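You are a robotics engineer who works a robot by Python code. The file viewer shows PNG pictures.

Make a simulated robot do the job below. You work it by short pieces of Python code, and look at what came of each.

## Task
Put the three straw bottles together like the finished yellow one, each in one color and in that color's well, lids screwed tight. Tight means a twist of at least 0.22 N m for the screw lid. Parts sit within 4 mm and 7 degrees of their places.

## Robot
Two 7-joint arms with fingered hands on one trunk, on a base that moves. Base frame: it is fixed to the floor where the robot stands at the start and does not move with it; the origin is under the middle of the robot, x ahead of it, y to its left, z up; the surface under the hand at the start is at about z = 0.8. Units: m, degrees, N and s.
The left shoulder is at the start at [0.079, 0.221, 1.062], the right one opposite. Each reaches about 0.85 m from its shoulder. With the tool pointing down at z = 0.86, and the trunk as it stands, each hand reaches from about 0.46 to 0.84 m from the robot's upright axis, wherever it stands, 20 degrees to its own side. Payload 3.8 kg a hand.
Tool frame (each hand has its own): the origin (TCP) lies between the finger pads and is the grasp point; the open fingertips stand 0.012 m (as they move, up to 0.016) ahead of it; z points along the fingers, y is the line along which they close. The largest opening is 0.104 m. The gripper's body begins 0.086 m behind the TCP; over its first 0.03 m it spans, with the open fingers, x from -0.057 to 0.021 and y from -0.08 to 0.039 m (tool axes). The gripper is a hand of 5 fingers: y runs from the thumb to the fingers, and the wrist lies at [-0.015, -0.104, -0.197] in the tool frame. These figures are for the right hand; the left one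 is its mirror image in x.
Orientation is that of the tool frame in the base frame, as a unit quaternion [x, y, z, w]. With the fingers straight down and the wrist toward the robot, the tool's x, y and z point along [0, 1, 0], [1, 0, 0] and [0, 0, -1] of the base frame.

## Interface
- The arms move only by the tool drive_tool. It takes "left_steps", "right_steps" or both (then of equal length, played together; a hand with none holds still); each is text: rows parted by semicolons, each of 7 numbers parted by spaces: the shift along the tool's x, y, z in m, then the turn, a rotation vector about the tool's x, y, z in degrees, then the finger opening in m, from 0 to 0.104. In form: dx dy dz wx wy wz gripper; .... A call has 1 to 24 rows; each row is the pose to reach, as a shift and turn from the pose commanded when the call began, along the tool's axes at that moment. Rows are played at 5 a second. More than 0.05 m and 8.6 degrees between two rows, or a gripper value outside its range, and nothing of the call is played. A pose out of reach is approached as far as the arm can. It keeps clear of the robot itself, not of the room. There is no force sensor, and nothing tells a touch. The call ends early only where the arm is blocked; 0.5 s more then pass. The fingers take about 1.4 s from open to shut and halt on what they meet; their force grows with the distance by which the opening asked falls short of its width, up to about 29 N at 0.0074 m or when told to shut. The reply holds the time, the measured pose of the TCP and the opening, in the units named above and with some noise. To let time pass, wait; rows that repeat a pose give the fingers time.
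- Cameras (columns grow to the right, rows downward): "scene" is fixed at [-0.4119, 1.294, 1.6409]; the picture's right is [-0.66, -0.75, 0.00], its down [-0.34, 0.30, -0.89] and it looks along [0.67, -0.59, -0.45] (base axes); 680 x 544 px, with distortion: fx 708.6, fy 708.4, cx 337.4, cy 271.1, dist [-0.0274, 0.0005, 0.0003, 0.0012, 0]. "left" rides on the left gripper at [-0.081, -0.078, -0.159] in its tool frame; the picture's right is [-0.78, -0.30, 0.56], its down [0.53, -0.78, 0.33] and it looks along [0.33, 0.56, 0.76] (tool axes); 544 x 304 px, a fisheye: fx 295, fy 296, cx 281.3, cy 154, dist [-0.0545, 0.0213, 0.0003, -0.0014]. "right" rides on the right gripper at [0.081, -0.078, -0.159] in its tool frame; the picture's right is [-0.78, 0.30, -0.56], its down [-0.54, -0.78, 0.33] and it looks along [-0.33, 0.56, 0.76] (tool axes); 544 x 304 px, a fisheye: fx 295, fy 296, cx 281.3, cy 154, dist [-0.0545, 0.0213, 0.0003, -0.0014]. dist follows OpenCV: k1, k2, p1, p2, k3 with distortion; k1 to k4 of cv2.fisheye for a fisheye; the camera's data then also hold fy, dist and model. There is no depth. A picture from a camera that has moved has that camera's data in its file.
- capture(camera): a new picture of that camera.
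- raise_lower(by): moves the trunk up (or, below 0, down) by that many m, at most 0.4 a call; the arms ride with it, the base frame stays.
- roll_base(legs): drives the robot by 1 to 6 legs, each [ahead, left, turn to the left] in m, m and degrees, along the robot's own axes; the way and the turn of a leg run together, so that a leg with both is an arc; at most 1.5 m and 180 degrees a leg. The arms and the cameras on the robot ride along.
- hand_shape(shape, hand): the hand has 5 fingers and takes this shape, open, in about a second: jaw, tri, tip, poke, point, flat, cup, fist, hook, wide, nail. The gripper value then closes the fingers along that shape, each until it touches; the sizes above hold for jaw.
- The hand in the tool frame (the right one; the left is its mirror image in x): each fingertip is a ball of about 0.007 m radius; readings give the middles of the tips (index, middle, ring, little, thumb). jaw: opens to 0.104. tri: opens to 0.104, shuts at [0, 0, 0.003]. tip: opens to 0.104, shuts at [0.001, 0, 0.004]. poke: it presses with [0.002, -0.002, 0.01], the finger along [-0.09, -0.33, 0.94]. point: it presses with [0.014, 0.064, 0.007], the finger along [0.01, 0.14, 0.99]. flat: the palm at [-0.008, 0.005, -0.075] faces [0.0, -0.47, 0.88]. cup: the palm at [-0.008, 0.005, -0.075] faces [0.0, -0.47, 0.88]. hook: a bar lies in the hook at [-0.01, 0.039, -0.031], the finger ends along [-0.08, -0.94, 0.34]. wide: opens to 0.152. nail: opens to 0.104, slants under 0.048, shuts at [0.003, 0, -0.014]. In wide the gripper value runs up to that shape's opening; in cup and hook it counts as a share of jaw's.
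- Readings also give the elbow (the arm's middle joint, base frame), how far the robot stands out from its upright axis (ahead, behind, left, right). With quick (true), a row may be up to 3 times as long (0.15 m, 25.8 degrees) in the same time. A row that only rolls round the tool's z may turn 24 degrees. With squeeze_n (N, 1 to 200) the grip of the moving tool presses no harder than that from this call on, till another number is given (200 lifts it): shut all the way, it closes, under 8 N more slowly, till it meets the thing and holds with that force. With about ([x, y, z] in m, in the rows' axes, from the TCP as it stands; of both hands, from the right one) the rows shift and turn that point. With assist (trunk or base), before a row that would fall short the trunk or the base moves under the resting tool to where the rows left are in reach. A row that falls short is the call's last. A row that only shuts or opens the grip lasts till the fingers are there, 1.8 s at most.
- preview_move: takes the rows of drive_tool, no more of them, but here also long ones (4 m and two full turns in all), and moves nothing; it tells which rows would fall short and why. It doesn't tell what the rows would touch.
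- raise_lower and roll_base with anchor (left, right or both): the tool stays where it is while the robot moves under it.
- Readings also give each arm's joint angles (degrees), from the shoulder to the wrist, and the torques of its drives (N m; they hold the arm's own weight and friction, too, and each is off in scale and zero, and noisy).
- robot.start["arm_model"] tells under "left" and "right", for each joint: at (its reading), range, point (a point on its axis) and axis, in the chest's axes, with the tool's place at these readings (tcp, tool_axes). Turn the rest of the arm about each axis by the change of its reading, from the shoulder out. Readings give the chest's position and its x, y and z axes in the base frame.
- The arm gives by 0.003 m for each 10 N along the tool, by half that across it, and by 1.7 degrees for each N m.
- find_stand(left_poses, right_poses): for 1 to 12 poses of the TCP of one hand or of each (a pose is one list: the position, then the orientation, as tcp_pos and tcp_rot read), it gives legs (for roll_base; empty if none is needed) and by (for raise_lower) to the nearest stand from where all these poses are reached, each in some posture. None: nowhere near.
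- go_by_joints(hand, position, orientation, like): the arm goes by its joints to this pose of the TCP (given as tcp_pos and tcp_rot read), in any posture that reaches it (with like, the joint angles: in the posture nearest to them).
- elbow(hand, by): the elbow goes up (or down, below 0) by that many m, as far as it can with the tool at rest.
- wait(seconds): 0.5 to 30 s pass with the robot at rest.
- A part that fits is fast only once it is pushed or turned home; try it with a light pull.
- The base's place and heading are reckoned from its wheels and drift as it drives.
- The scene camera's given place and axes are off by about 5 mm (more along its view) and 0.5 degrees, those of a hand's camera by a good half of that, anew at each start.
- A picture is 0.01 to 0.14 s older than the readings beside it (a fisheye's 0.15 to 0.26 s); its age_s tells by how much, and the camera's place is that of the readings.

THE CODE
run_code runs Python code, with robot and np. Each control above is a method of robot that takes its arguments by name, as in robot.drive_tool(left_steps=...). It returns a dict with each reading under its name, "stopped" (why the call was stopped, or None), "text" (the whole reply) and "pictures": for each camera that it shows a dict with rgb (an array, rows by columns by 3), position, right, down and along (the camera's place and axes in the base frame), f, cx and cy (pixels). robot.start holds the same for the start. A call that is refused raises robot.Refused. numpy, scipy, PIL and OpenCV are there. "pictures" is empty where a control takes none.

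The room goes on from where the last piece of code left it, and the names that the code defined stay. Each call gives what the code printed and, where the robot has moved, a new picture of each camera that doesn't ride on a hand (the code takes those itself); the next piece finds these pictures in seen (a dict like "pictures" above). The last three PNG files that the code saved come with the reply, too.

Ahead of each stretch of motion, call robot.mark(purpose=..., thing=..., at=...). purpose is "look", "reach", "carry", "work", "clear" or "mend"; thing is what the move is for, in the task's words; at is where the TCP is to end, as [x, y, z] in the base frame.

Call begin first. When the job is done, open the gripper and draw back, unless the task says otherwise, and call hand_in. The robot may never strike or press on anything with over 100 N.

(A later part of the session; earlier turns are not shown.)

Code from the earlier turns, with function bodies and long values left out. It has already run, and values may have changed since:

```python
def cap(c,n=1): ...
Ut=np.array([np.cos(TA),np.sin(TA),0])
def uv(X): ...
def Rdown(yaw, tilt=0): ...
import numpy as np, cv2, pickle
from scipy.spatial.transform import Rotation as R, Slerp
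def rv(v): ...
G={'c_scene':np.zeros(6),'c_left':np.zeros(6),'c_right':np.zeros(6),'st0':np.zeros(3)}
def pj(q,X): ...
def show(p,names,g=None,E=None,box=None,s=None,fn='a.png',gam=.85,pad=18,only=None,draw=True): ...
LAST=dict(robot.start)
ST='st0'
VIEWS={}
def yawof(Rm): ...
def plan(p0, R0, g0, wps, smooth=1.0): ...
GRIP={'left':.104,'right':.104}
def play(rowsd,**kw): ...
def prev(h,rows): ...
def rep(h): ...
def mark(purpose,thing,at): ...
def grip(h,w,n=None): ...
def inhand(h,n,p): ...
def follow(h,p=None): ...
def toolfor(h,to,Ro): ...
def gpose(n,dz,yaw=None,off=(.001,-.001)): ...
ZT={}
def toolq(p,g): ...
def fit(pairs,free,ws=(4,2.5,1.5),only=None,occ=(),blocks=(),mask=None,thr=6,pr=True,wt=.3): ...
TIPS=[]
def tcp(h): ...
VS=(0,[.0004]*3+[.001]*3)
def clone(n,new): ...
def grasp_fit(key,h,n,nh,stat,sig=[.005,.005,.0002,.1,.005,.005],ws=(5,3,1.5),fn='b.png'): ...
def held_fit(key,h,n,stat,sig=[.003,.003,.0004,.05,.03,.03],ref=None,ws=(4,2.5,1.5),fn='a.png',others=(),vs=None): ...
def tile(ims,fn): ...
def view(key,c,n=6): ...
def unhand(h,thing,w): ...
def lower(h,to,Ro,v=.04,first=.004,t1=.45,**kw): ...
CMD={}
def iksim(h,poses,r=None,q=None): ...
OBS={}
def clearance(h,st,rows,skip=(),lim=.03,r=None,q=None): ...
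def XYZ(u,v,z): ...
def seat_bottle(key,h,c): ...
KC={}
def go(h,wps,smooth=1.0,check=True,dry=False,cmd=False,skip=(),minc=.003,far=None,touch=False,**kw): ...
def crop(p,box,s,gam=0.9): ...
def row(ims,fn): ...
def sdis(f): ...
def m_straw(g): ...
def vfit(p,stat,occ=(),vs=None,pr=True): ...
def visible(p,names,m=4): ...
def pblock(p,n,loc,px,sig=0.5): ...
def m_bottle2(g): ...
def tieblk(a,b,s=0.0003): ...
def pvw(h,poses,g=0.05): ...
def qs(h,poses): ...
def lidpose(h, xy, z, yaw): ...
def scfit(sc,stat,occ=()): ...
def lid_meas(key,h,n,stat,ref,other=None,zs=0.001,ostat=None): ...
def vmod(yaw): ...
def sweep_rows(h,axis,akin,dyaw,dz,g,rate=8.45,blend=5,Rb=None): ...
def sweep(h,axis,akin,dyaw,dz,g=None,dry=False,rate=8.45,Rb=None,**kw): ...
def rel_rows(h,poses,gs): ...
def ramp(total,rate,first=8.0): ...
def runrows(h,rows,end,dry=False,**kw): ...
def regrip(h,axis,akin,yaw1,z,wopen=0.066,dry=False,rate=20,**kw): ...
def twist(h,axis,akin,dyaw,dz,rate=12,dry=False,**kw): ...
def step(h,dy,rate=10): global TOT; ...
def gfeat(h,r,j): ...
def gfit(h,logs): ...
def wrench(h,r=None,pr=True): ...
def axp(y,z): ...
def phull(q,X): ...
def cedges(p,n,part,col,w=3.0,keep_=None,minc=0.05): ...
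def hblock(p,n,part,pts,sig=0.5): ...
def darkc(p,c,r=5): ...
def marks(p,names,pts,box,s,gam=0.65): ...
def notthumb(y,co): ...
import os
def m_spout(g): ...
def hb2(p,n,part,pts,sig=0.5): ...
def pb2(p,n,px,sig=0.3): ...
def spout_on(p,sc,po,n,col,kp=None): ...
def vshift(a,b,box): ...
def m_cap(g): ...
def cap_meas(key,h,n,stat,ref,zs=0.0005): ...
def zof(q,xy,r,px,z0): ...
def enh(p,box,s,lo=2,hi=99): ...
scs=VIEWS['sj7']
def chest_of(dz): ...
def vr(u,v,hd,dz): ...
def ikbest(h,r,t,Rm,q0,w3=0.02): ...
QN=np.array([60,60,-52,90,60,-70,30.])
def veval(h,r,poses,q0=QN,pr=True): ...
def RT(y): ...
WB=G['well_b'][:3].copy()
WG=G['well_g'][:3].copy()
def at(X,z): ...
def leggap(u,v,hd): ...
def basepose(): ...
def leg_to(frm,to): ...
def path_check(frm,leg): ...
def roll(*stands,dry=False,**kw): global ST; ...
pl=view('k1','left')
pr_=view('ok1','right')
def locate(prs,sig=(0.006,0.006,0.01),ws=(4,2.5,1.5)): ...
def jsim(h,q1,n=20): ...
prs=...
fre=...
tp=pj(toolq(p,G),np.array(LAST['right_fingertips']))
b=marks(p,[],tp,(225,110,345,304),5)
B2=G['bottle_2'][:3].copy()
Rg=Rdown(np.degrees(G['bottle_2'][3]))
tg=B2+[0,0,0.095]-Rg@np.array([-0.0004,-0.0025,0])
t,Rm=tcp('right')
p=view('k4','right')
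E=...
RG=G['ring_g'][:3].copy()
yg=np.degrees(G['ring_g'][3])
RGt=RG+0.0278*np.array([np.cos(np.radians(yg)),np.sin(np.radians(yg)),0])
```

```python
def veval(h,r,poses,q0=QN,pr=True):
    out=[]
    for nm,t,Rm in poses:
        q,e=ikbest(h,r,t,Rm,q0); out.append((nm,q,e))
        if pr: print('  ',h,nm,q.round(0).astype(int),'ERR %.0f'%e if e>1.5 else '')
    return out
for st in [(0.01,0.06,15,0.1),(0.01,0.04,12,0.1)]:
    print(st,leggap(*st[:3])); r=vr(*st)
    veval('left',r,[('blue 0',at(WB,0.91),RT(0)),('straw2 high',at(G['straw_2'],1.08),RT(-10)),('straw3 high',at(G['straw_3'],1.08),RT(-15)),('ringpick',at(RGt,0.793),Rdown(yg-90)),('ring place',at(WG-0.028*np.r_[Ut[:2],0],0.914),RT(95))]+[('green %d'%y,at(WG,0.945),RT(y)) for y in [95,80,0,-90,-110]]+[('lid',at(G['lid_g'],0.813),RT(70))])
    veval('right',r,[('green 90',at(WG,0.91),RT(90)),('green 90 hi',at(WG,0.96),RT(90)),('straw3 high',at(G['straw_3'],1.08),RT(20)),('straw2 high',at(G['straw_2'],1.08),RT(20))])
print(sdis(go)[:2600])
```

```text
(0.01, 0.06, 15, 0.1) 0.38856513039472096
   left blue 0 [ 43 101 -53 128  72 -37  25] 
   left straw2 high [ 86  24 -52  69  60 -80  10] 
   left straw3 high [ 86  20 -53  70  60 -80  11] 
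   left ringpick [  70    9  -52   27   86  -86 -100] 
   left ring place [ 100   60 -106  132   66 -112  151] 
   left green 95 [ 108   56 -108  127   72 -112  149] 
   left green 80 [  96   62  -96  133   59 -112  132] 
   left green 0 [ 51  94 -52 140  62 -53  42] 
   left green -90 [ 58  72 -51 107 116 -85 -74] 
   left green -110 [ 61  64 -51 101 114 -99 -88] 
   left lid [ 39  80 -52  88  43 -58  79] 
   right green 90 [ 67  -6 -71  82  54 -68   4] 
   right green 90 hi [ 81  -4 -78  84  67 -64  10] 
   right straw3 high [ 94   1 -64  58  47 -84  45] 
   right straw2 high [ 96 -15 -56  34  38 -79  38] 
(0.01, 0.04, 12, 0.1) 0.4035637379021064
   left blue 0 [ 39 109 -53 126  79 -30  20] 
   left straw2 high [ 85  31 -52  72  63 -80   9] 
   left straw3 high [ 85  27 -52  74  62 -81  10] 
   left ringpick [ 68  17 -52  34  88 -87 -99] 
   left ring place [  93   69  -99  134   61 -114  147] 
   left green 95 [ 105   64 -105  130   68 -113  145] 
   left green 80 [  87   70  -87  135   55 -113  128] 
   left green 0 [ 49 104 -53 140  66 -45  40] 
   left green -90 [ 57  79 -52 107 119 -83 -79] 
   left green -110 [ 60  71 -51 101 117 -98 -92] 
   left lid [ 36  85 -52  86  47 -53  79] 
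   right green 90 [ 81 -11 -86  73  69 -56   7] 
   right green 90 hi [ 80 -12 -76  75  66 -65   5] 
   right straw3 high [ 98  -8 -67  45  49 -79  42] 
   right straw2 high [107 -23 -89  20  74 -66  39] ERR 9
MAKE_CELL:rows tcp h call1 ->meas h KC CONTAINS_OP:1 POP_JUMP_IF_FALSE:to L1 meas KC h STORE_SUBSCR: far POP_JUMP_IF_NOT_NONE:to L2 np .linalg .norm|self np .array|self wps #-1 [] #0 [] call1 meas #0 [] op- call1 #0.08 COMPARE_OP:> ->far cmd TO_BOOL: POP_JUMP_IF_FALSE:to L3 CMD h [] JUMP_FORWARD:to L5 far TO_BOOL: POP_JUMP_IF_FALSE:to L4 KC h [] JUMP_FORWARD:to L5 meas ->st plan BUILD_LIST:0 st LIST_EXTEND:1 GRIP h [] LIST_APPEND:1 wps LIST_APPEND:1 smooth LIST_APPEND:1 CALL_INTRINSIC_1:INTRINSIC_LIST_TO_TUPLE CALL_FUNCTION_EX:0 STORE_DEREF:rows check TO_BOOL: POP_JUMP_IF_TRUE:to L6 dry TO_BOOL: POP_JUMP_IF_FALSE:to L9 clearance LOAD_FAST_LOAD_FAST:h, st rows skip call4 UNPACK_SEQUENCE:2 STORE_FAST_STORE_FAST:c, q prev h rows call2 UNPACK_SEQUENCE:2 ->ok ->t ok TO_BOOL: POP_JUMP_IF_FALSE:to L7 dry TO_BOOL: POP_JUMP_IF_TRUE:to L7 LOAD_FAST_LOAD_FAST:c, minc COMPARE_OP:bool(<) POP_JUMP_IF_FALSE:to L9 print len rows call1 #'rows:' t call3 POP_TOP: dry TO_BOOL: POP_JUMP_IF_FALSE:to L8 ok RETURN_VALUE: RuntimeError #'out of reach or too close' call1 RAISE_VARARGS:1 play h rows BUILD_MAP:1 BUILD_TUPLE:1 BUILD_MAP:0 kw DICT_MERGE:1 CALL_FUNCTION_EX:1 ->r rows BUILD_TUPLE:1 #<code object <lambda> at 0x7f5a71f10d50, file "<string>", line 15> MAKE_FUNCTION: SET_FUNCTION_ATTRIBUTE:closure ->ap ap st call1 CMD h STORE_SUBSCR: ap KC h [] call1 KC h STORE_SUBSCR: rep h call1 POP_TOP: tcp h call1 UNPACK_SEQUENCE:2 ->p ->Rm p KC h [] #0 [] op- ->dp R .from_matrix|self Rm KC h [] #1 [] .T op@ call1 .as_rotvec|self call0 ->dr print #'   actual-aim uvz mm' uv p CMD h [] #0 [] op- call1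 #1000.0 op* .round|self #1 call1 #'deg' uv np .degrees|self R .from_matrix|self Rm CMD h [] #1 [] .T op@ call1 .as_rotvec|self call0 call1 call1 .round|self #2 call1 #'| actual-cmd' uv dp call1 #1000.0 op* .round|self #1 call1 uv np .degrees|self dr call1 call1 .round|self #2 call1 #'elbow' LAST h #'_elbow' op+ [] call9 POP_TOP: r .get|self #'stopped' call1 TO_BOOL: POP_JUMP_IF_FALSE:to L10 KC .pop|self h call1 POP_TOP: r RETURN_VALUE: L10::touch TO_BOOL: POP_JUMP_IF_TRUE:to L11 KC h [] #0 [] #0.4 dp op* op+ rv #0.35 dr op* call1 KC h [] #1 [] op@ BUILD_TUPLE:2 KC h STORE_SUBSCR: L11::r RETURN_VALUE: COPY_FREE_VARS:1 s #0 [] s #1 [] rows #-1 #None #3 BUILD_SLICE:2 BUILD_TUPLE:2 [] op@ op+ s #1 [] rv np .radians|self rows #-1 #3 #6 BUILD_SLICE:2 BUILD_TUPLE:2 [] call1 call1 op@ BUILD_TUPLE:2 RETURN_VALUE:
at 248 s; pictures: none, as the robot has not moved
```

```python
import inspect
names=[k for k,v in globals().items() if inspect.isfunction(v) and not k.startswith('_')]
for fn_ in (go,plan,play,grip,unhand):
    print('=====',fn_.__name__); 
    r_=sdis(fn_)
    if r_: print(r_)
```

```text
===== go
MAKE_CELL:rows tcp h call1 ->meas h KC CONTAINS_OP:1 POP_JUMP_IF_FALSE:to L1 meas KC h STORE_SUBSCR: far POP_JUMP_IF_NOT_NONE:to L2 np .linalg .norm|self np .array|self wps #-1 [] #0 [] call1 meas #0 [] op- call1 #0.08 COMPARE_OP:> ->far cmd TO_BOOL: POP_JUMP_IF_FALSE:to L3 CMD h [] JUMP_FORWARD:to L5 far TO_BOOL: POP_JUMP_IF_FALSE:to L4 KC h [] JUMP_FORWARD:to L5 meas ->st plan BUILD_LIST:0 st LIST_EXTEND:1 GRIP h [] LIST_APPEND:1 wps LIST_APPEND:1 smooth LIST_APPEND:1 CALL_INTRINSIC_1:INTRINSIC_LIST_TO_TUPLE CALL_FUNCTION_EX:0 STORE_DEREF:rows check TO_BOOL: POP_JUMP_IF_TRUE:to L6 dry TO_BOOL: POP_JUMP_IF_FALSE:to L9 clearance LOAD_FAST_LOAD_FAST:h, st rows skip call4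 UNPACK_SEQUENCE:2 STORE_FAST_STORE_FAST:c, q prev h rows call2 UNPACK_SEQUENCE:2 ->ok ->t ok TO_BOOL: POP_JUMP_IF_FALSE:to L7 dry TO_BOOL: POP_JUMP_IF_TRUE:to L7 LOAD_FAST_LOAD_FAST:c, minc COMPARE_OP:bool(<) POP_JUMP_IF_FALSE:to L9 print len rows call1 #'rows:' t call3 POP_TOP: dry TO_BOOL: POP_JUMP_IF_FALSE:to L8 ok RETURN_VALUE: RuntimeError #'out of reach or too close' call1 RAISE_VARARGS:1 play h rows BUILD_MAP:1 BUILD_TUPLE:1 BUILD_MAP:0 kw DICT_MERGE:1 CALL_FUNCTION_EX:1 ->r rows BUILD_TUPLE:1 #<code object <lambda> at 0x7f5a71f10d50, file "<string>", line 15> MAKE_FUNCTION: SET_FUNCTION_ATTRIBUTE:closure ->ap ap st call1 CMD h STORE_SUBSCR: ap KC h [] call1 KC h STORE_SUBSCR: rep h call1 POP_TOP: tcp h call1 UNPACK_SEQUENCE:2 ->p ->Rm p KC h [] #0 [] op- ->dp R .from_matrix|self Rm KC h [] #1 [] .T op@ call1 .as_rotvec|self call0 ->dr print #'   actual-aim uvz mm' uv p CMD h [] #0 [] op- call1 #1000.0 op* .round|self #1 call1 #'deg' uv np .degrees|self R .from_matrix|self Rm CMD h [] #1 [] .T op@ call1 .as_rotvec|self call0 call1 call1 .round|self #2 call1 #'| actual-cmd' uv dp call1 #1000.0 op* .round|self #1 call1 uv np .degrees|self dr call1 call1 .round|self #2 call1 #'elbow' LAST h #'_elbow' op+ [] call9 POP_TOP: r .get|self #'stopped' call1 TO_BOOL: POP_JUMP_IF_FALSE:to L10 KC .pop|self h call1 POP_TOP: r RETURN_VALUE: L10::touch TO_BOOL: POP_JUMP_IF_TRUE:to L11 KC h [] #0 [] #0.4 dp op* op+ rv #0.35 dr op* call1 KC h [] #1 [] op@ BUILD_TUPLE:2 KC h STORE_SUBSCR: L11::r RETURN_VALUE: COPY_FREE_VARS:1 s #0 [] s #1 [] rows #-1 #None #3 BUILD_SLICE:2 BUILD_TUPLE:2 [] op@ op+ s #1 [] rv np .radians|self rows #-1 #3 #6 BUILD_SLICE:2 BUILD_TUPLE:2 [] call1 call1 op@ BUILD_TUPLE:2 RETURN_VALUE:
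===== plan
p0 BUILD_LIST:1 STORE_FAST_LOAD_FAST:Ps, R0 BUILD_LIST:1 STORE_FAST_LOAD_FAST:Rs, g0 BUILD_LIST:1 ->Gs #0 BUILD_LIST:1 ->T wps GET_ITER: EXTENDED_ARG:1 FOR_ITER:to L8 ->w np .array|self w #0 [] float call2 STORE_FAST_LOAD_FAST:p, w #1 [] POP_JUMP_IF_NONE:to L2 w #1 [] JUMP_FORWARD:to L3 Rs #-1 [] STORE_FAST_LOAD_FAST:Rm, w #2 [] POP_JUMP_IF_NONE:to L4 w #2 [] JUMP_FORWARD:to L5 Gs #-1 [] STORE_FAST_LOAD_FAST:gr, w #3 [] ->v len w call1 #4 COMPARE_OP:bool(>) POP_JUMP_IF_FALSE:to L6 w #4 [] JUMP_FORWARD:to L7 #40 ->om max np .linalg .norm|self LOAD_FAST_LOAD_FAST:p, Ps #-1 [] op- call1 v op/ np .degrees|self R .from_matrix|self Rs #-1 [] .T Rm op@ call1 .magnitude|self call0 call1 om op/ #0.05 call3 ->dt Ps .append|self p call1 POP_TOP: Rs .append|self Rm call1 POP_TOP: Gs .append|self gr call1 POP_TOP: T .append|self T #-1 [] dt op+ call1 POP_TOP: EXTENDED_ARG:1 JUMP_BACKWARD:to L1 END_FOR: POP_TOP: np .zeros|self #3 call1 BUILD_LIST:1 ->rvs Rs #1 #None BINARY_SLICE: GET_ITER: FOR_ITER:to L11 ->Rm R .from_matrix|self R0 .T Rm op@ call1 .as_rotvec|self call0 ->v np .linalg .norm|self v call1 ->a a #1e-06 COMPARE_OP:bool(>) POP_JUMP_IF_FALSE:to L10 v a #2 np .pi op* op- op* a op/ ->v2 np .linalg .norm|self v2 rvs #-1 [] op- call1 np .linalg .norm|self v rvs #-1 [] op- call1 COMPARE_OP:bool(<) POP_JUMP_IF_FALSE:to L10 v2 ->v L10::rvs .append|self v call1 POP_TOP: JUMP_BACKWARD:to L9 L11::END_FOR POP_TOP: np .c_ np .array|self Ps call1 p0 op- R0 op@ np .degrees|self rvs call1 Gs BUILD_TUPLE:3 [] ->X np .array|self T call1 ->T #0.25 smooth op* ->hw max #1 int np .ceil|self T #-1 [] #2 hw op* op+ #0.2 op/ #0.3 op- call1 call1 call2 ->n hw UNARY_NEGATIVE: T #-1 [] #2 hw op* op+ np .arange|self #1 n #1 op+ call2 op* n op/ op+ ->ts np .linspace|self hw UNARY_NEGATIVE: hw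 #21 call3 ->k np .hanning|self #23 call1 #1 #-1 BINARY_SLICE: ->wt wt wt .sum|self call0 op/= ->wt np .array|self ts GET_ITER: LOAD_FAST_AND_CLEAR:t LOAD_FAST_AND_CLEAR:j SWAP:3 L12::0 SWAP:2 GET_ITER: L13::to L18 ->t range #7 call1 GET_ITER: LOAD_FAST_AND_CLEAR:j SWAP:2 L14::0 SWAP:2 GET_ITER: L15::to L16 ->j np .interp|self t k op+ T X #None #None BUILD_SLICE:2 j BUILD_TUPLE:2 [] call3 wt op@ LIST_APPEND:2 JUMP_BACKWARD:to L15 L16::END_FOR POP_TOP: L17::2 ->j LIST_APPEND:2 JUMP_BACKWARD:to L13 L18::END_FOR POP_TOP: L19::3 ->j ->t call1 RETURN_VALUE: L20::2 POP_TOP: SWAP:2 ->j RERAISE:0 L21::2 POP_TOP: SWAP:3 ->j ->t RERAISE:0
===== play
max #<code object <genexpr> at 0x7f5a71f8a530, file "<string>", line 40> MAKE_FUNCTION: rowsd .values|self call0 GET_ITER: call0 call1 ->n rowsd .items|self call0 GET_ITER: LOAD_FAST_AND_CLEAR:h LOAD_FAST_AND_CLEAR:v SWAP:3 BUILD_MAP:0 SWAP:2 GET_ITER: FOR_ITER:to L3 UNPACK_SEQUENCE:2 STORE_FAST_STORE_FAST:h, v h np .vstack|self v BUILD_LIST:1 v #-1 #None BINARY_SLICE: BUILD_LIST:1 n len v call1 op- op* op+ call1 MAP_ADD:2 JUMP_BACKWARD:to L2 END_FOR: POP_TOP: ->rowsd ->h ->v min #24 len next iter rowsd .values|self call0 call1 call1 call1 call2 ->m keep robot .drive_tool #() BUILD_MAP:0 rowsd .items|self call0 GET_ITER: LOAD_FAST_AND_CLEAR:h LOAD_FAST_AND_CLEAR:v SWAP:3 BUILD_MAP:0 SWAP:2 GET_ITER: FOR_ITER:to L8 UNPACK_SEQUENCE:2 STORE_FAST_STORE_FAST:h, v h #'_steps' op+ txt v #None m BINARY_SLICE: call1 MAP_ADD:2 JUMP_BACKWARD:to L7 END_FOR: POP_TOP: SWAP:3 ->v ->h DICT_MERGE:1 kw DICT_MERGE:1 CALL_FUNCTION_EX:1 call1 ->r rowsd .items|self call0 GET_ITER: L10::to L11 UNPACK_SEQUENCE:2 STORE_FAST_STORE_FAST:h, v float LOAD_FAST_LOAD_FAST:v, m #1 op- #6 BUILD_TUPLE:2 [] call1 GRIP h STORE_SUBSCR: JUMP_BACKWARD:to L10 L11::END_FOR POP_TOP: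 r .get|self #'stopped' call1 TO_BOOL: POP_JUMP_IF_TRUE:to L12 len next iter rowsd .values|self call0 call1 call1 call1 m COMPARE_OP:bool(==) POP_JUMP_IF_FALSE:to L13 L12::r RETURN_VALUE: L13::rowsd .items|self call0 GET_ITER: LOAD_FAST_AND_CLEAR:h LOAD_FAST_AND_CLEAR:v SWAP:3 L14::0 SWAP:2 GET_ITER: L15::to L16 UNPACK_SEQUENCE:2 STORE_FAST_STORE_FAST:h, v h rebase LOAD_FAST_LOAD_FAST:v, m #None BINARY_SLICE: LOAD_FAST_LOAD_FAST:v, m #1 op- [] call2 MAP_ADD:2 JUMP_BACKWARD:to L15 L16::END_FOR POP_TOP: L17::rowsd ->h ->v EXTENDED_ARG:1 JUMP_BACKWARD:to L5 L18::2 POP_TOP: SWAP:3 ->v ->h RERAISE:0 L19::2 POP_TOP: SWAP:3 ->v ->h RERAISE:0 L20::2 POP_TOP: SWAP:3 ->v ->h RERAISE:0 RETURN_GENERATOR: POP_TOP: .0 GET_ITER: FOR_ITER:to L3 ->v len v call1 YIELD_VALUE:0 POP_TOP: JUMP_BACKWARD:to L2 END_FOR: POP_TOP: RETURN_CONST:None CALL_INTRINSIC_1:INTRINSIC_STOPITERATION_ERROR RERAISE:1
===== grip
n POP_JUMP_IF_NOT_NONE:to L1 BUILD_MAP:0 JUMP_FORWARD:to L2 #'squeeze_n' n BUILD_MAP:1 ->kw play h np .array|self #0 #0 #0 #0 #0 #0 w BUILD_LIST:7 BUILD_LIST:1 call1 BUILD_MAP:1 BUILD_TUPLE:1 BUILD_MAP:0 kw DICT_MERGE:1 CALL_FUNCTION_EX:1 ->r rep h call1 POP_TOP: print LAST h #'_fingertips' op+ [] call1 POP_TOP: r RETURN_VALUE:
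===== unhand
tcp h call1 UNPACK_SEQUENCE:2 STORE_FAST_STORE_FAST:p0, R0 mark #'clear' LOAD_FAST_LOAD_FAST:thing, p0 call3 POP_TOP: play h np .array|self #0 #0 #0 #0 #0 #0 w BUILD_LIST:7 BUILD_LIST:1 call1 BUILD_MAP:1 call1 POP_TOP: RETURN_CONST:None
at 248 s; pictures: none, as the robot has not moved
```

```python
for fn_ in (grasp_fit,held_fit,seat_bottle,lower,inhand,follow,toolfor,vfit,roll,locate,gpose):
    print('=====',fn_.__name__); 
    r_=sdis(fn_)
    if r_: print(r_)
```

```text
===== grasp_fit
view LOAD_FAST_LOAD_FAST:key, h call2 ->p clone LOAD_FAST_LOAD_FAST:n, nh call2 POP_TOP: stat TO_BOOL: POP_JUMP_IF_FALSE:to L1 fit LOAD_FAST_LOAD_FAST:p, stat BUILD_TUPLE:2 BUILD_LIST:1 p #'vk' [] VS BUILD_MAP:1 nh BUILD_LIST:1 #(2.5, 1.5) #0.05 #('occ', 'ws', 'wt') CALL_KW:5 JUMP_FORWARD:to L2 BUILD_LIST:0 ->E E fit LOAD_FAST_LOAD_FAST:p, nh BUILD_LIST:1 BUILD_TUPLE:2 BUILD_LIST:1 nh #None sig BUILD_TUPLE:2 BUILD_MAP:1 ws #0.1 #('ws', 'wt') CALL_KW:4 op+= ->E inhand LOAD_FAST_LOAD_FAST:h, nh p call3 POP_TOP: show LOAD_FAST_LOAD_FAST:p, nh BUILD_LIST:1 LOAD_FAST_LOAD_FAST:E, fn #('E', 'fn') CALL_KW:4 POP_TOP: p RETURN_VALUE:
===== held_fit
view LOAD_FAST_LOAD_FAST:key, h call2 ->p follow LOAD_FAST_LOAD_FAST:h, p call2 POP_TOP: fit LOAD_FAST_LOAD_FAST:p, stat BUILD_TUPLE:2 BUILD_LIST:1 p #'vk' [] vs COPY:1 TO_BOOL: POP_JUMP_IF_TRUE:to L1 POP_TOP: VS BUILD_MAP:1 n BUILD_LIST:1 #0.05 #(3, 1.5) #('occ', 'wt', 'ws') CALL_KW:5 ->E follow LOAD_FAST_LOAD_FAST:h, p call2 POP_TOP: E fit LOAD_FAST_LOAD_FAST:p, n BUILD_LIST:1 BUILD_TUPLE:2 BUILD_LIST:1 n #None sig BUILD_TUPLE:2 BUILD_MAP:1 ws #0.1 #('ws', 'wt') CALL_KW:4 op+= ->E inhand LOAD_FAST_LOAD_FAST:h, n p call3 POP_TOP: ref TO_BOOL: POP_JUMP_IF_FALSE:to L2 off LOAD_FAST_LOAD_FAST:n, ref call2 POP_TOP: show LOAD_FAST_LOAD_FAST:p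, n BUILD_LIST:1 ref TO_BOOL: POP_JUMP_IF_FALSE:to L3 ref BUILD_LIST:1 JUMP_FORWARD:to L4 BUILD_LIST:0 op+ list others call1 op+ LOAD_FAST_LOAD_FAST:E, fn #('E', 'fn') CALL_KW:4 POP_TOP: p RETURN_VALUE:
===== seat_bottle
#'bottle_' c op+ ->n #'boot_%s2' c op% ->b view LOAD_FAST_LOAD_FAST:key, h call2 ->p G b [] .copy|self call0 G n STORE_SUBSCR: G #'zb' [] #0 [] #0.003 op+ G n [] #2 STORE_SUBSCR: b INB n STORE_SUBSCR: fit p STAT BUILD_TUPLE:2 BUILD_LIST:1 p #'vk' [] VS b #None BUILD_LIST:0 #(0.001, 0.001, 0, 0.01, 0, 0) LIST_EXTEND:1 BUILD_TUPLE:2 BUILD_MAP:2 n BUILD_LIST:1 #0.1 #(2.5, 1.5) #('occ', 'wt', 'ws') CALL_KW:5 ->E G b [] #None #2 BINARY_SLICE: G n [] #None #2 STORE_SLICE: E fit LOAD_FAST_LOAD_FAST:p, n BUILD_LIST:1 BUILD_TUPLE:2 BUILD_LIST:1 n #None BUILD_LIST:0 #(0.0007, 0.0007, 0.0005, 0.02, 0.004, 0.004) LIST_EXTEND:1 BUILD_TUPLE:2 BUILD_MAP:1 #0.1 #(3, 2, 1.5) #4 #('wt', 'ws', 'thr') CALL_KW:5 op+= ->E off LOAD_FAST_LOAD_FAST:n, b call2 POP_TOP: show LOAD_FAST_LOAD_FAST:p, n b BUILD_LIST:2 E #('E',) CALL_KW:3 POP_TOP: p RETURN_VALUE:
===== lower
toolfor LOAD_FAST_LOAD_FAST:h, to Ro call3 UNPACK_SEQUENCE:2 STORE_FAST_STORE_FAST:t, Rm tcp h call1 UNPACK_SEQUENCE:2 STORE_FAST_STORE_FAST:p0, R0 t .copy|self call0 ->mid max p0 #2 [] first op- t #2 [] call2 mid #2 STORE_SUBSCR: go LOAD_FAST_LOAD_FAST:h, mid Rm #None max np .linalg .norm|self LOAD_FAST_LOAD_FAST:mid, p0 op- call1 t1 op/ #0.001 call2 BUILD_TUPLE:4 LOAD_FAST_LOAD_FAST:t, Rm #None v BUILD_TUPLE:4 BUILD_LIST:2 BUILD_TUPLE:2 BUILD_MAP:0 kw DICT_MERGE:1 CALL_FUNCTION_EX:1 RETURN_VALUE:
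===== inhand
toolw p call1 UNPACK_SEQUENCE:2 STORE_FAST_STORE_FAST:t, Rm opose G n [] call1 UNPACK_SEQUENCE:2 STORE_FAST_STORE_FAST:Ro, to LOAD_FAST_LOAD_FAST:n, Rm .T LOAD_FAST_LOAD_FAST:to, t op- op@ Rm .T Ro op@ BUILD_TUPLE:3 HELD h STORE_SUBSCR: print #'in hand' n HELD h [] #1 [] #'yaw' np .degrees|self np .arctan2|self HELD h [] #2 [] #(0, 0) [] HELD h [] #2 [] #(1, 0) [] call2 call1 .round|self #2 call1 #'axis' np .degrees|self HELD h [] #2 [] #None #2 BUILD_SLICE:2 #2 BUILD_TUPLE:2 [] call1 .round|self #2 call1 call7 POP_TOP: RETURN_CONST:None
===== follow
p POP_JUMP_IF_NONE:to L1 toolw p call1 JUMP_FORWARD:to L2 tcp h call1 UNPACK_SEQUENCE:2 STORE_FAST_STORE_FAST:t, Rm HELD h [] UNPACK_SEQUENCE:3 STORE_FAST_STORE_FAST:n, a ->B setT LOAD_FAST_LOAD_FAST:n, t LOAD_FAST_LOAD_FAST:Rm, a op@ op+ LOAD_FAST_LOAD_FAST:Rm, B op@ call3 POP_TOP: RETURN_CONST:None
===== toolfor
HELD h [] UNPACK_SEQUENCE:3 STORE_FAST_STORE_FAST:n, a STORE_FAST_LOAD_FAST:B, Ro B .T op@ ->Rm np .array|self to call1 LOAD_FAST_LOAD_FAST:Rm, a op@ op- Rm BUILD_TUPLE:2 RETURN_VALUE:
===== vfit
fit LOAD_FAST_LOAD_FAST:p, stat BUILD_TUPLE:2 BUILD_LIST:1 p #'vk' [] vs COPY:1 TO_BOOL: POP_JUMP_IF_TRUE:to L1 POP_TOP: VS BUILD_MAP:1 #(3, 1.5) occ #0.05 pr #('ws', 'occ', 'wt', 'pr') CALL_KW:6 RETURN_VALUE:
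===== roll
np .array|self basepose call0 call1 ->cur BUILD_LIST:0 ->legs stands GET_ITER: FOR_ITER:to L2 ->s leg_to LOAD_FAST_LOAD_FAST:cur, s call2 ->l print #'leg' np .round|self l #3 call2 #'gaps (legs, table edge)' path_check LOAD_FAST_LOAD_FAST:cur, l call2 call4 POP_TOP: legs .append|self l call1 POP_TOP: np .array|self s float call2 ->cur JUMP_BACKWARD:to L1 END_FOR: POP_TOP: dry TO_BOOL: POP_JUMP_IF_FALSE:to L3 RETURN_CONST:None keep robot .roll_base #() #'legs' legs BUILD_MAP:1 kw DICT_MERGE:1 CALL_FUNCTION_EX:1 call1 ->r NST #0 COPY:2 COPY:2 [] #1 op+= SWAP:3 SWAP:2 STORE_SUBSCR: #'st%d' NST #0 [] op% ->new stT ST G call2 UNPACK_SEQUENCE:2 STORE_FAST_STORE_FAST:A, t np .array|self LAST #'robot x, y, heading' [] #None #2 BINARY_SLICE: float call2 ->c c STC new STORE_SUBSCR: np .r_ A np .r_ c #0 BUILD_TUPLE:2 [] op@ t op+ #None #2 BINARY_SLICE: c op- np .arctan2|self A #(1, 0) [] A #(0, 0) [] call2 BUILD_TUPLE:2 [] G new STORE_SUBSCR: new STORE_GLOBAL:ST KC .clear|self call0 POP_TOP: CMD .clear|self call0 POP_TOP: CUR .clear|self call0 POP_TOP: print #'now at' np .round|self basepose call0 #3 call2 #'clock' LAST #'clock' [] r .get|self #'stopped' call1 call5 POP_TOP: r RETURN_VALUE:
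===== locate
fit prs ST #None list sig call1 BUILD_TUPLE:2 BUILD_MAP:1 ws #0.08 #3 #('ws', 'wt', 'thr') CALL_KW:5 RETURN_VALUE:
===== gpose
yaw POP_JUMP_IF_NOT_NONE:to L1 np .degrees|self G n [] #3 [] call1 JUMP_FORWARD:to L2 yaw ->y Rdown y call1 ->Rm G n [] #None #3 BINARY_SLICE: #0 #0 dz BUILD_LIST:3 op+ Rm np .array|self BUILD_LIST:0 off LIST_EXTEND:1 #0 LIST_APPEND:1 call1 op@ op- Rm BUILD_TUPLE:2 RETURN_VALUE:
at 248 s; pictures: none, as the robot has not moved
```

```python
from PIL import Image
pl=view('cl0','left'); pr_=view('cr0','right'); sc=cap('scene')
tile([pl['rgb'],pr_['rgb']],'a.png') if False else None
Image.fromarray(np.vstack([pl['rgb'],pr_['rgb']]).astype(np.uint8)).resize((1088,1216),Image.BICUBIC).save('a.png')
Image.fromarray(sc['rgb'].astype(np.uint8)).resize((1360,1088),Image.BICUBIC).save('b.png')
print(basepose(), tcp('left'), tcp('right'))
print(LAST['text'])
sdis(clearance); sdis(iksim); sdis(veval)
```

```text
(np.float64(0.02426359388272936), np.float64(0.6148799450230307), np.float64(3.7907765502984017)) (array([0.8158, 0.8852, 1.0492]), array([[ 0.5441,  0.839 , -0.0021],
       [ 0.839 , -0.5441,  0.0032],
       [ 0.0016, -0.0035, -1.    ]])) (array([0.8578, 0.5608, 0.8957]), array([[-0.5697,  0.8218, -0.0016],
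       [ 0.8218,  0.5697,  0.0027],
       [ 0.0031,  0.0002, -1.    ]]))
clock: 248.1
left_tcp_pos: [0.8181, 0.8778, 1.0502]
left_tcp_rot: [0.879, 0.477, 0.001, -0.002]
left_grip_width: 0.0756
left_shape: tri
left_fingertips: [[-0.0086, 0.0453, 0.0033], [0.0088, 0.0452, 0.0044], [0.0246, -0.007, -0.056], [0.0365, -0.0074, -0.0621], [0.0002, -0.046, 0.0032]]
left_joint angles: [58.0, 87.2, -38.2, 95.8, 96.2, -67.2, -10.9]
left_joint torques: [8.88, 6.95, 7.84, 0.18, 0.13, 0.77, 0.0]
left_elbow: [0.4353, 1.0421, 1.1725]
right_tcp_pos: [0.8593, 0.5529, 0.8954]
right_tcp_rot: [0.465, 0.886, 0.001, -0.001]
right_grip_width: 0.0469
right_shape: tri
right_fingertips: [[0.0088, 0.0279, 0.0036], [-0.0093, 0.0302, 0.0038], [-0.0254, -0.0073, -0.0548], [-0.0357, -0.0083, -0.0609], [0.0003, -0.0353, 0.0031]]
right_joint angles: [84.9, -4.8, -83.7, 44.1, 77.7, -49.7, -1.3]
right_joint torques: [18.77, -1.8, 5.86, 0.76, 0.03, 0.76, 0.0]
right_elbow: [0.4935, 0.3225, 1.1187]
right joints allow a turn about the tool's z of: [60.0, -20.0]
trunk travel left (down, up): [-0.249, 0.207]
robot x, y, heading: [0.2201, 0.5691, -14.8]
stands out: [0.682, 0.322, 0.567, 0.334]
chest position: [0.2256, 0.5684, 1.1768]
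chest axes: [[0.96, -0.2563, -0.1132], [0.2579, 0.9662, -0.0002], [0.1095, -0.029, 0.9936]]
at 248 s; pictures: a.png, b.png
```

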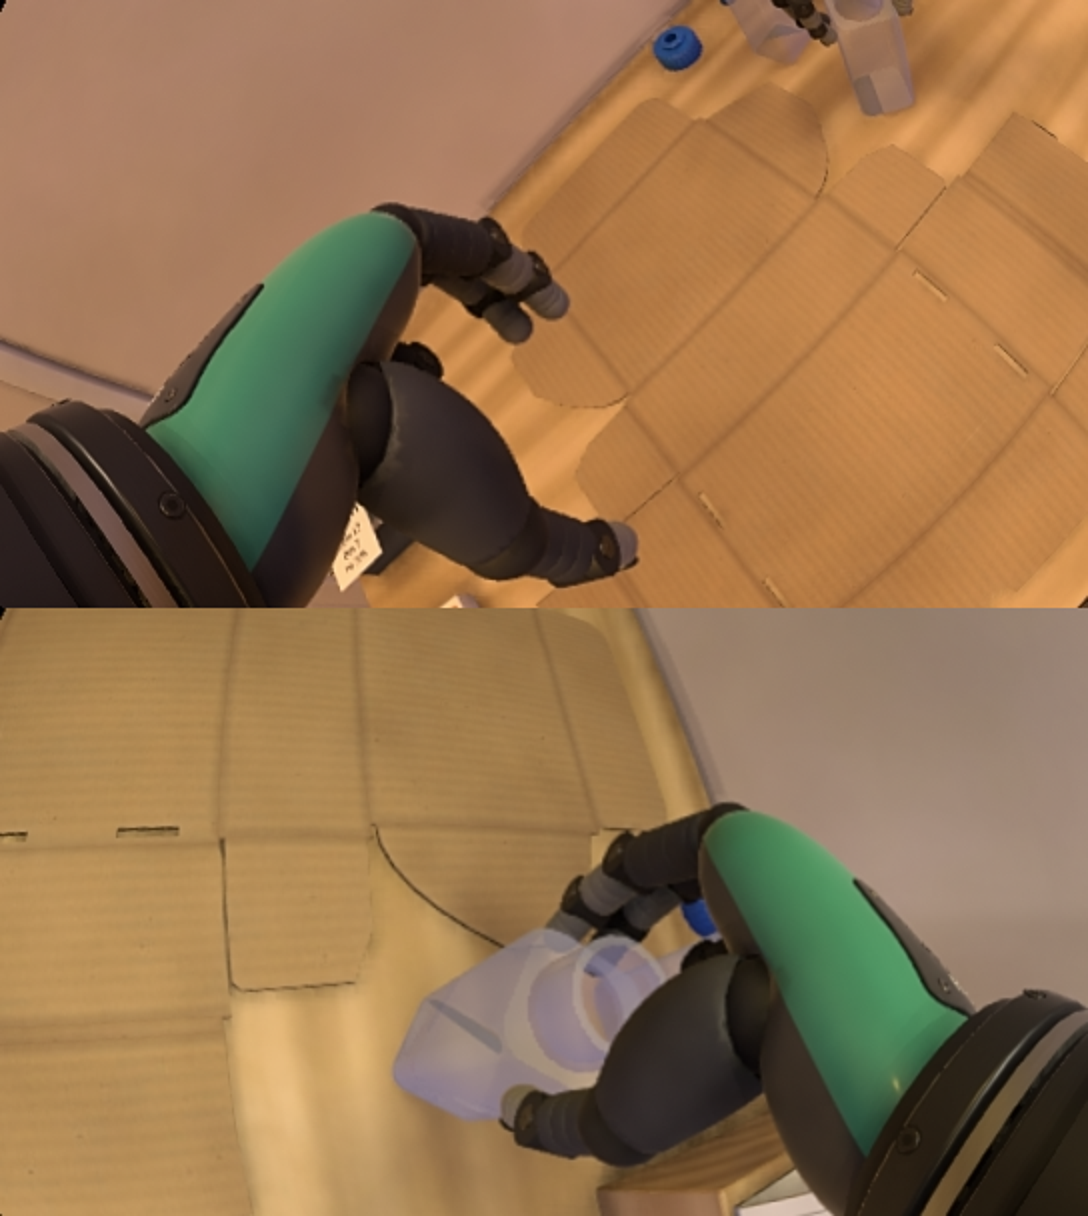

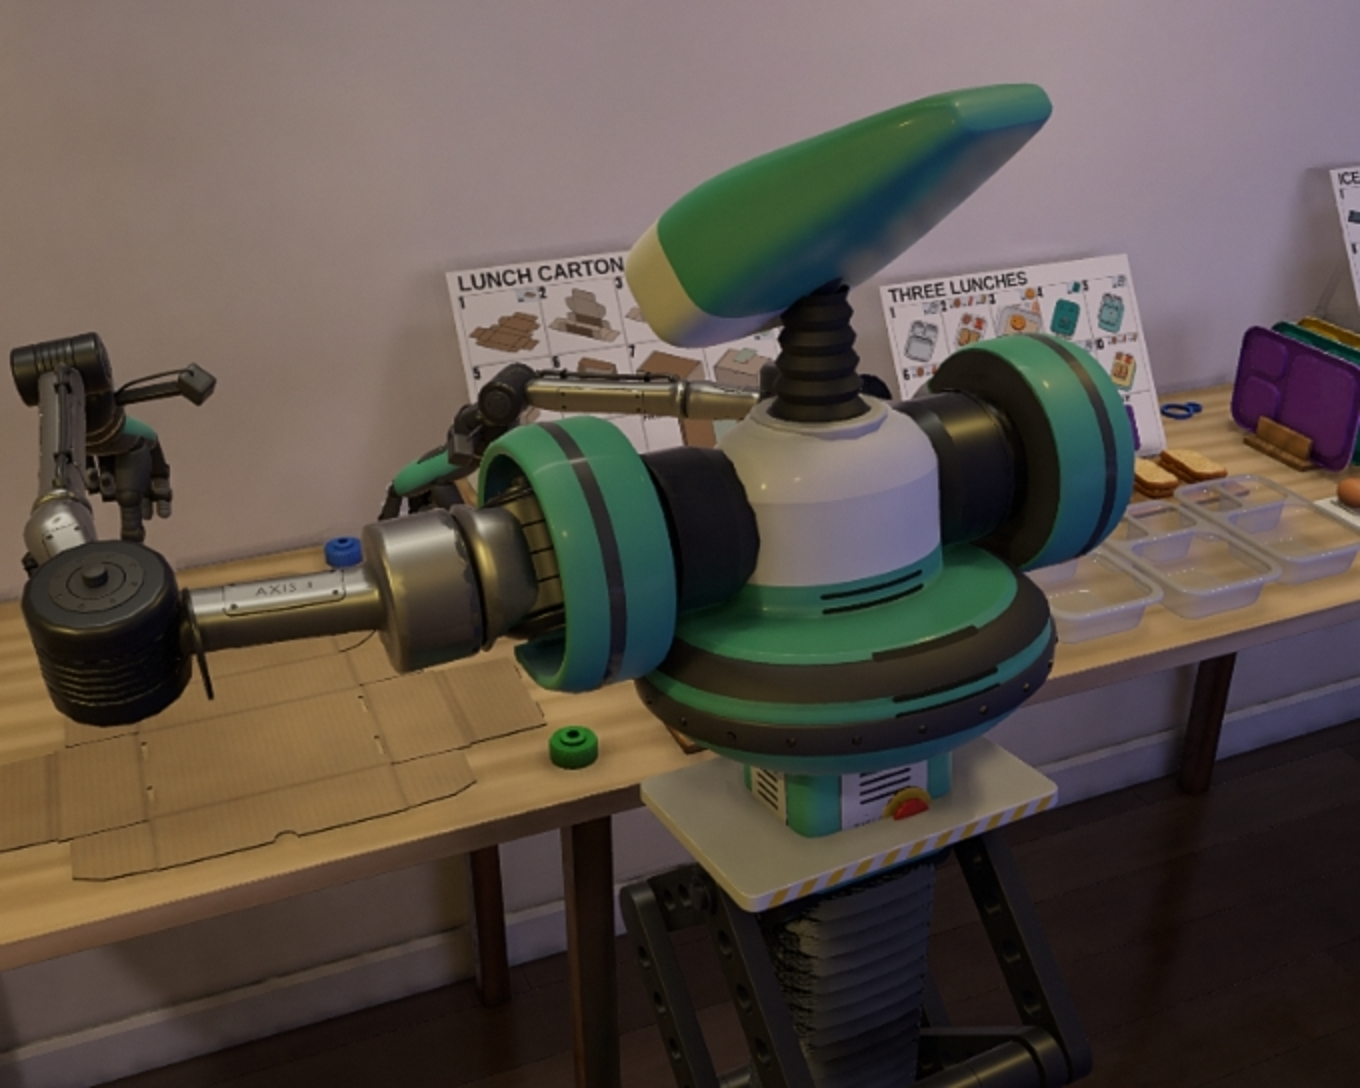

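```python
def go2(wd, smooth=1.0, dry=False, skip=(), minc=0.003, touch=False, cmd=(), **kw):
    rowsd={}; sts={}; allok=True
    for h,wps in wd.items():
        meas=tcp(h)
        if h not in KC: KC[h]=meas
        far=np.linalg.norm(np.array(wps[-1][0])-meas[0])>0.08
        st=CMD[h] if h in cmd else (KC[h] if far else meas)
        rows=plan(*st,GRIP[h],wps,smooth); rowsd[h]=rows; sts[h]=st
        c,q=clearance(h,st,rows,skip); ok,t=prev(h,rows)
        if dry or not ok or c<minc: print(h,len(rows),'rows:',t)
        allok&=bool(ok and c>=minc)
    if len(wd)==2:
        n=max(len(r) for r in rowsd.values())
        P_={h:np.array([sts[h][0]+sts[h][1]@rowsd[h][min(i,len(rowsd[h])-1),:3] for i in range(n)]) for h in wd}
        print('tcp-tcp distance',np.linalg.norm(P_['left']-P_['right'],axis=1).round(2))
    if dry: return allok
    if not allok: raise RuntimeError('out of reach or too close')
    r=play(rowsd,**kw)
    for h,rows in rowsd.items():
        ap=lambda s:(s[0]+s[1]@rows[-1,:3], s[1]@rv(np.radians(rows[-1,3:6])))
        CMD[h]=ap(sts[h]); KC[h]=ap(KC[h]); rep(h)
        p,Rm=tcp(h); dp=p-KC[h][0]; dr=R.from_matrix(Rm@KC[h][1].T).as_rotvec()
        print('   actual-aim uvz mm',(uv(p-CMD[h][0])*1e3).round(1),'elbow',LAST[h+'_elbow'])
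        if r.get('stopped'): KC.pop(h)
        elif not touch: KC[h]=(KC[h][0]+0.4*dp, rv(0.35*dr)@KC[h][1])
    return r
print(G['bottle_3'],G['bottle_gh'])
p0,R0_=tcp('right')
wr=[(p0+[0,0,0.045],None,None,0.12),(XYZ(0.56,0.72,0.985),Rdown(45),None,0.2),(XYZ(0.48,0.54,1.0),Rdown(58),None,0.2)]
tb,Rb=gpose('bottle_3',0.095,off=(0.0004,-0.002))
print(tb,yawof(Rb))
wl=[(XYZ(0.62,0.98,1.02),Rdown(-22),None,0.14),(tb+[0,0,0.06]+Rb@[0,0,0],Rb,0.078,0.17)]
go2({'right':wr,'left':wl},dry=True)
```

```text
[ 0.9691  0.5261  0.8002 -0.1843  0.      0.    ] [0.8573 0.5597 0.8002 0.6094 0.0034 0.002 ]
[0.971  0.5253 0.8952] -10.559335381569202
   clear: {} elbow end [0.315 0.072 1.162] q [ 92.  59. -80. 114. 102. -61. -21.] ikerr 0.0002
right 13 rows: every row is in reach
   clear: {} elbow end [0.602 0.73  1.098] q [ 78.  10. -45.  46.  30. -70.  28.] ikerr 0.0001
left 16 rows: every row is in reach
tcp-tcp distance [0.36 0.34 0.31 0.29 0.28 0.28 0.3  0.32 0.34 0.36 0.39 0.4  0.39 0.39 0.38 0.38]
at 248 s; pictures: scene
```

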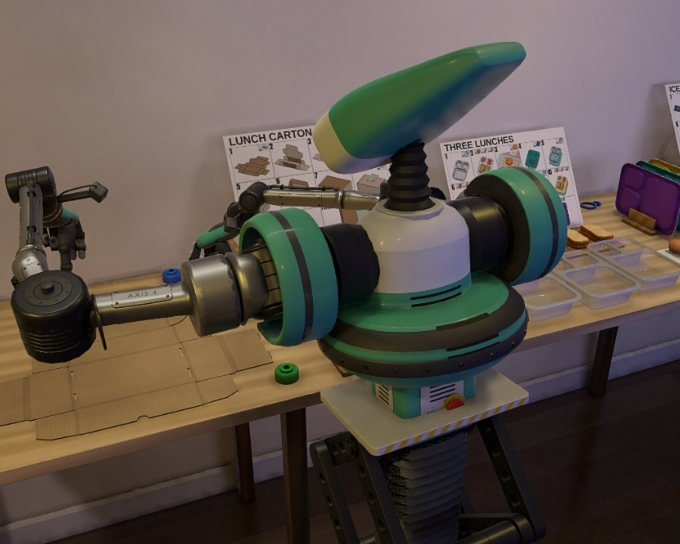

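```python
bx=np.array([uv(np.array([v[0],v[1],0]))[:2] for k,v in OBS.items() if k.startswith('box')]); print(bx.min(0),bx.max(0),[v[2:] for k,v in OBS.items() if k.startswith('box')][:1])
def loadclear(h,wps,rad,drop,skip=(),st=None):
    st=st or tcp(h); rows=plan(*st,GRIP[h],wps)
    out={}
    pts=[st[0]]+[st[0]+st[1]@r_[:3] for r_ in rows]
    pts=np.array([a+(b-a)*s for a,b in zip(pts[:-1],pts[1:]) for s in (0,.33,.66,1)])
    for k,(x,y,r_,z) in OBS.items():
        if k.startswith(tuple(skip)) if skip else False: continue
        dr=np.hypot(pts[:,0]-x,pts[:,1]-y)-r_-rad; dz=pts[:,2]-drop-z
        d=np.where((dr>0)&(dz>0),np.hypot(dr,dz),np.maximum(dr,dz)).min()
        kk=k.rstrip('0123456789') if k.startswith(('box','card','wall','lunch','rack')) else k
        if d<0.06: out[kk]=round(min(d,out.get(kk,1)),3)
    print('load clearance',out)
loadclear('right',wr,0.031,0.096)
```

```text
[0.724 0.29 ] [0.87  0.692] [(0.025, 0.89)]
load clearance {'bottle_3': np.float64(0.055)}
at 248 s; pictures: none, as the robot has not moved
```

```python
mark('reach','third bottle (while the second bottle is lifted)',tb)
r=go2({'right':wr,'left':wl})
p=view('b3h','left')
print(visible(p,['bottle_3','lid_b','spout_b']))
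E=fit([(p,['bottle_3'])],{'bottle_3':(None,[0.004,0.004,0.0002,0.08,0.002,0.002])},ws=(5,3,1.5),wt=0.1)
show(p,['bottle_3','lid_b','spout_b'],E=E,box=(0,0,544,304),s=2.4)
q=view('gh1','right'); follow('right',q); show(q,['bottle_gh'],fn='b.png')
```

```text
clear: {} elbow end [0.315 0.072 1.162] q [ 92.  59. -80. 114. 102. -61. -21.] ikerr 0.0002
   clear: {} elbow end [0.602 0.73  1.098] q [ 78.  10. -45.  46.  30. -70.  28.] ikerr 0.0001
tcp-tcp distance [0.36 0.34 0.31 0.29 0.28 0.28 0.3  0.32 0.34 0.36 0.39 0.4  0.39 0.39 0.38 0.38]
right t=251.8 tcp [0.6271 0.3612 0.9997] yaw 58.17 tilt [-0.01  0.1 ] grip 0.0394 q [84.9, 57.9, -72.8, 113.4, 99.6, -64.1, -20.6] tq [13.31, 0.38, 8.15, 0.01, 0.25, 0.79, 0.07]
   actual-aim uvz mm [ 0.1  1.6 -0.3] elbow [0.3163, 0.0739, 1.1462]
left t=251.8 tcp [0.9699 0.5251 0.9553] yaw -10.81 tilt [-0.15  0.23] grip 0.0775 q [81.8, 13.4, -57.4, 45.0, 40.5, -67.1, 31.2] tq [20.13, -0.11, 4.32, 3.84, -0.42, 0.77, 0.02]
   actual-aim uvz mm [-0.9 -0.6  0.1] elbow [0.6047, 0.7421, 1.1139]
['bottle_3', 'lid_b', 'spout_b']
med res 0.225 n 328
bottle_3 [0.9691 0.5257 0.8002] [-10.4    0.05  -0.1 ] moved [ 0.  -0.4  0. ] sd [0.19 0.18 0.2 ] [0.67 0.09 0.09]
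at 252 s; pictures: scene, a.png, b.png
```

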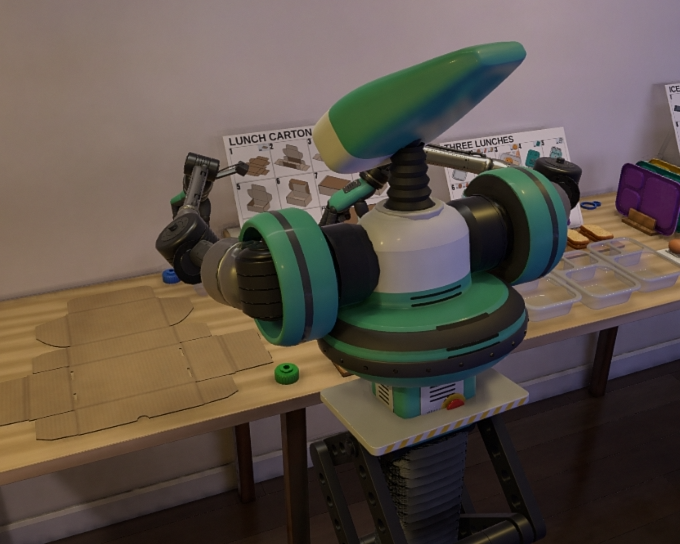

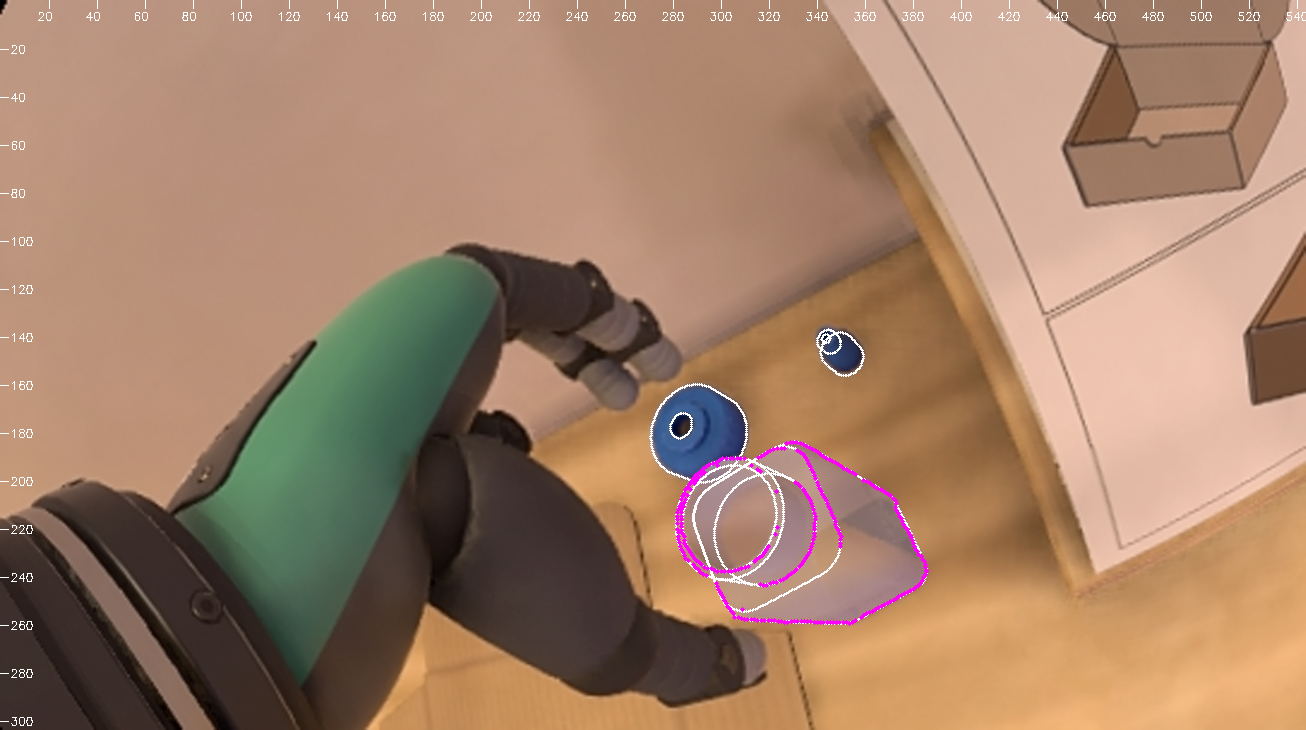

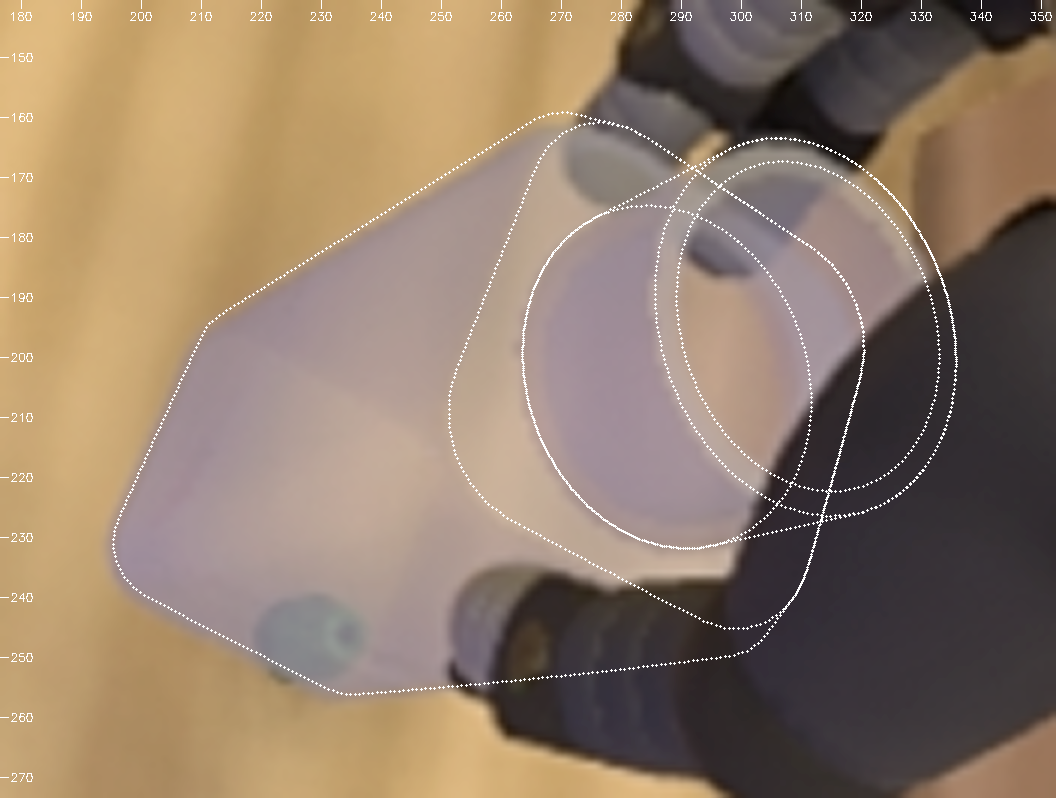

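```python
for k in ('bottle_3','bottle_3_neck'): OBS.pop(k,None)
tb,Rb=gpose('bottle_3',0.095,off=(0.0004,-0.002))
mark('reach','third bottle',tb)
go('left',[(tb+[0,0,0.03],Rb,0.072,0.08),(tb,Rb,0.066,0.07)])
p=view('b3g','left')
E=fit([(p,['bottle_3'])],{'bottle_3':(None,[0.002,0.002,0.0002,0.03,0.002,0.002])},ws=(3,1.5),wt=0.1)
inhand('left','bottle_3',p)
show(p,['bottle_3','lid_b','spout_b'],E=E,box=(0,0,544,304),s=2.4)
```

```text
clear: {} elbow end [0.598 0.733 1.093] q [ 77.  12. -58.  41.  38. -60.  32.] ikerr 0.0002
left t=253.5 tcp [0.9716 0.5253 0.8956] yaw -10.34 tilt [ 0.3  -0.11] grip 0.0682 q [77.2, 12.0, -57.9, 41.4, 38.0, -60.2, 32.2] tq [19.97, -0.36, 3.99, 3.92, -0.36, 0.76, 0.0]
   actual-aim uvz mm [0.4 0.6 0.4] deg [-0.01 -0.32  0.06] | actual-cmd [-0.2  0.4  0.4] [ 0.1  -0.18 -0.1 ] elbow [0.5998, 0.7348, 1.0919]
med res 0.332 n 289
bottle_3 [0.9675 0.5255 0.8002] [-10.46   0.16  -0.23] moved [-1.6 -0.2  0. ] sd [0.19 0.16 0.2 ] [0.58 0.08 0.09]
in hand bottle_3 [-0.0005 -0.0045  0.0953] yaw -0.12 axis [-0.25  0.12]
at 254 s; pictures: scene, a.png
```

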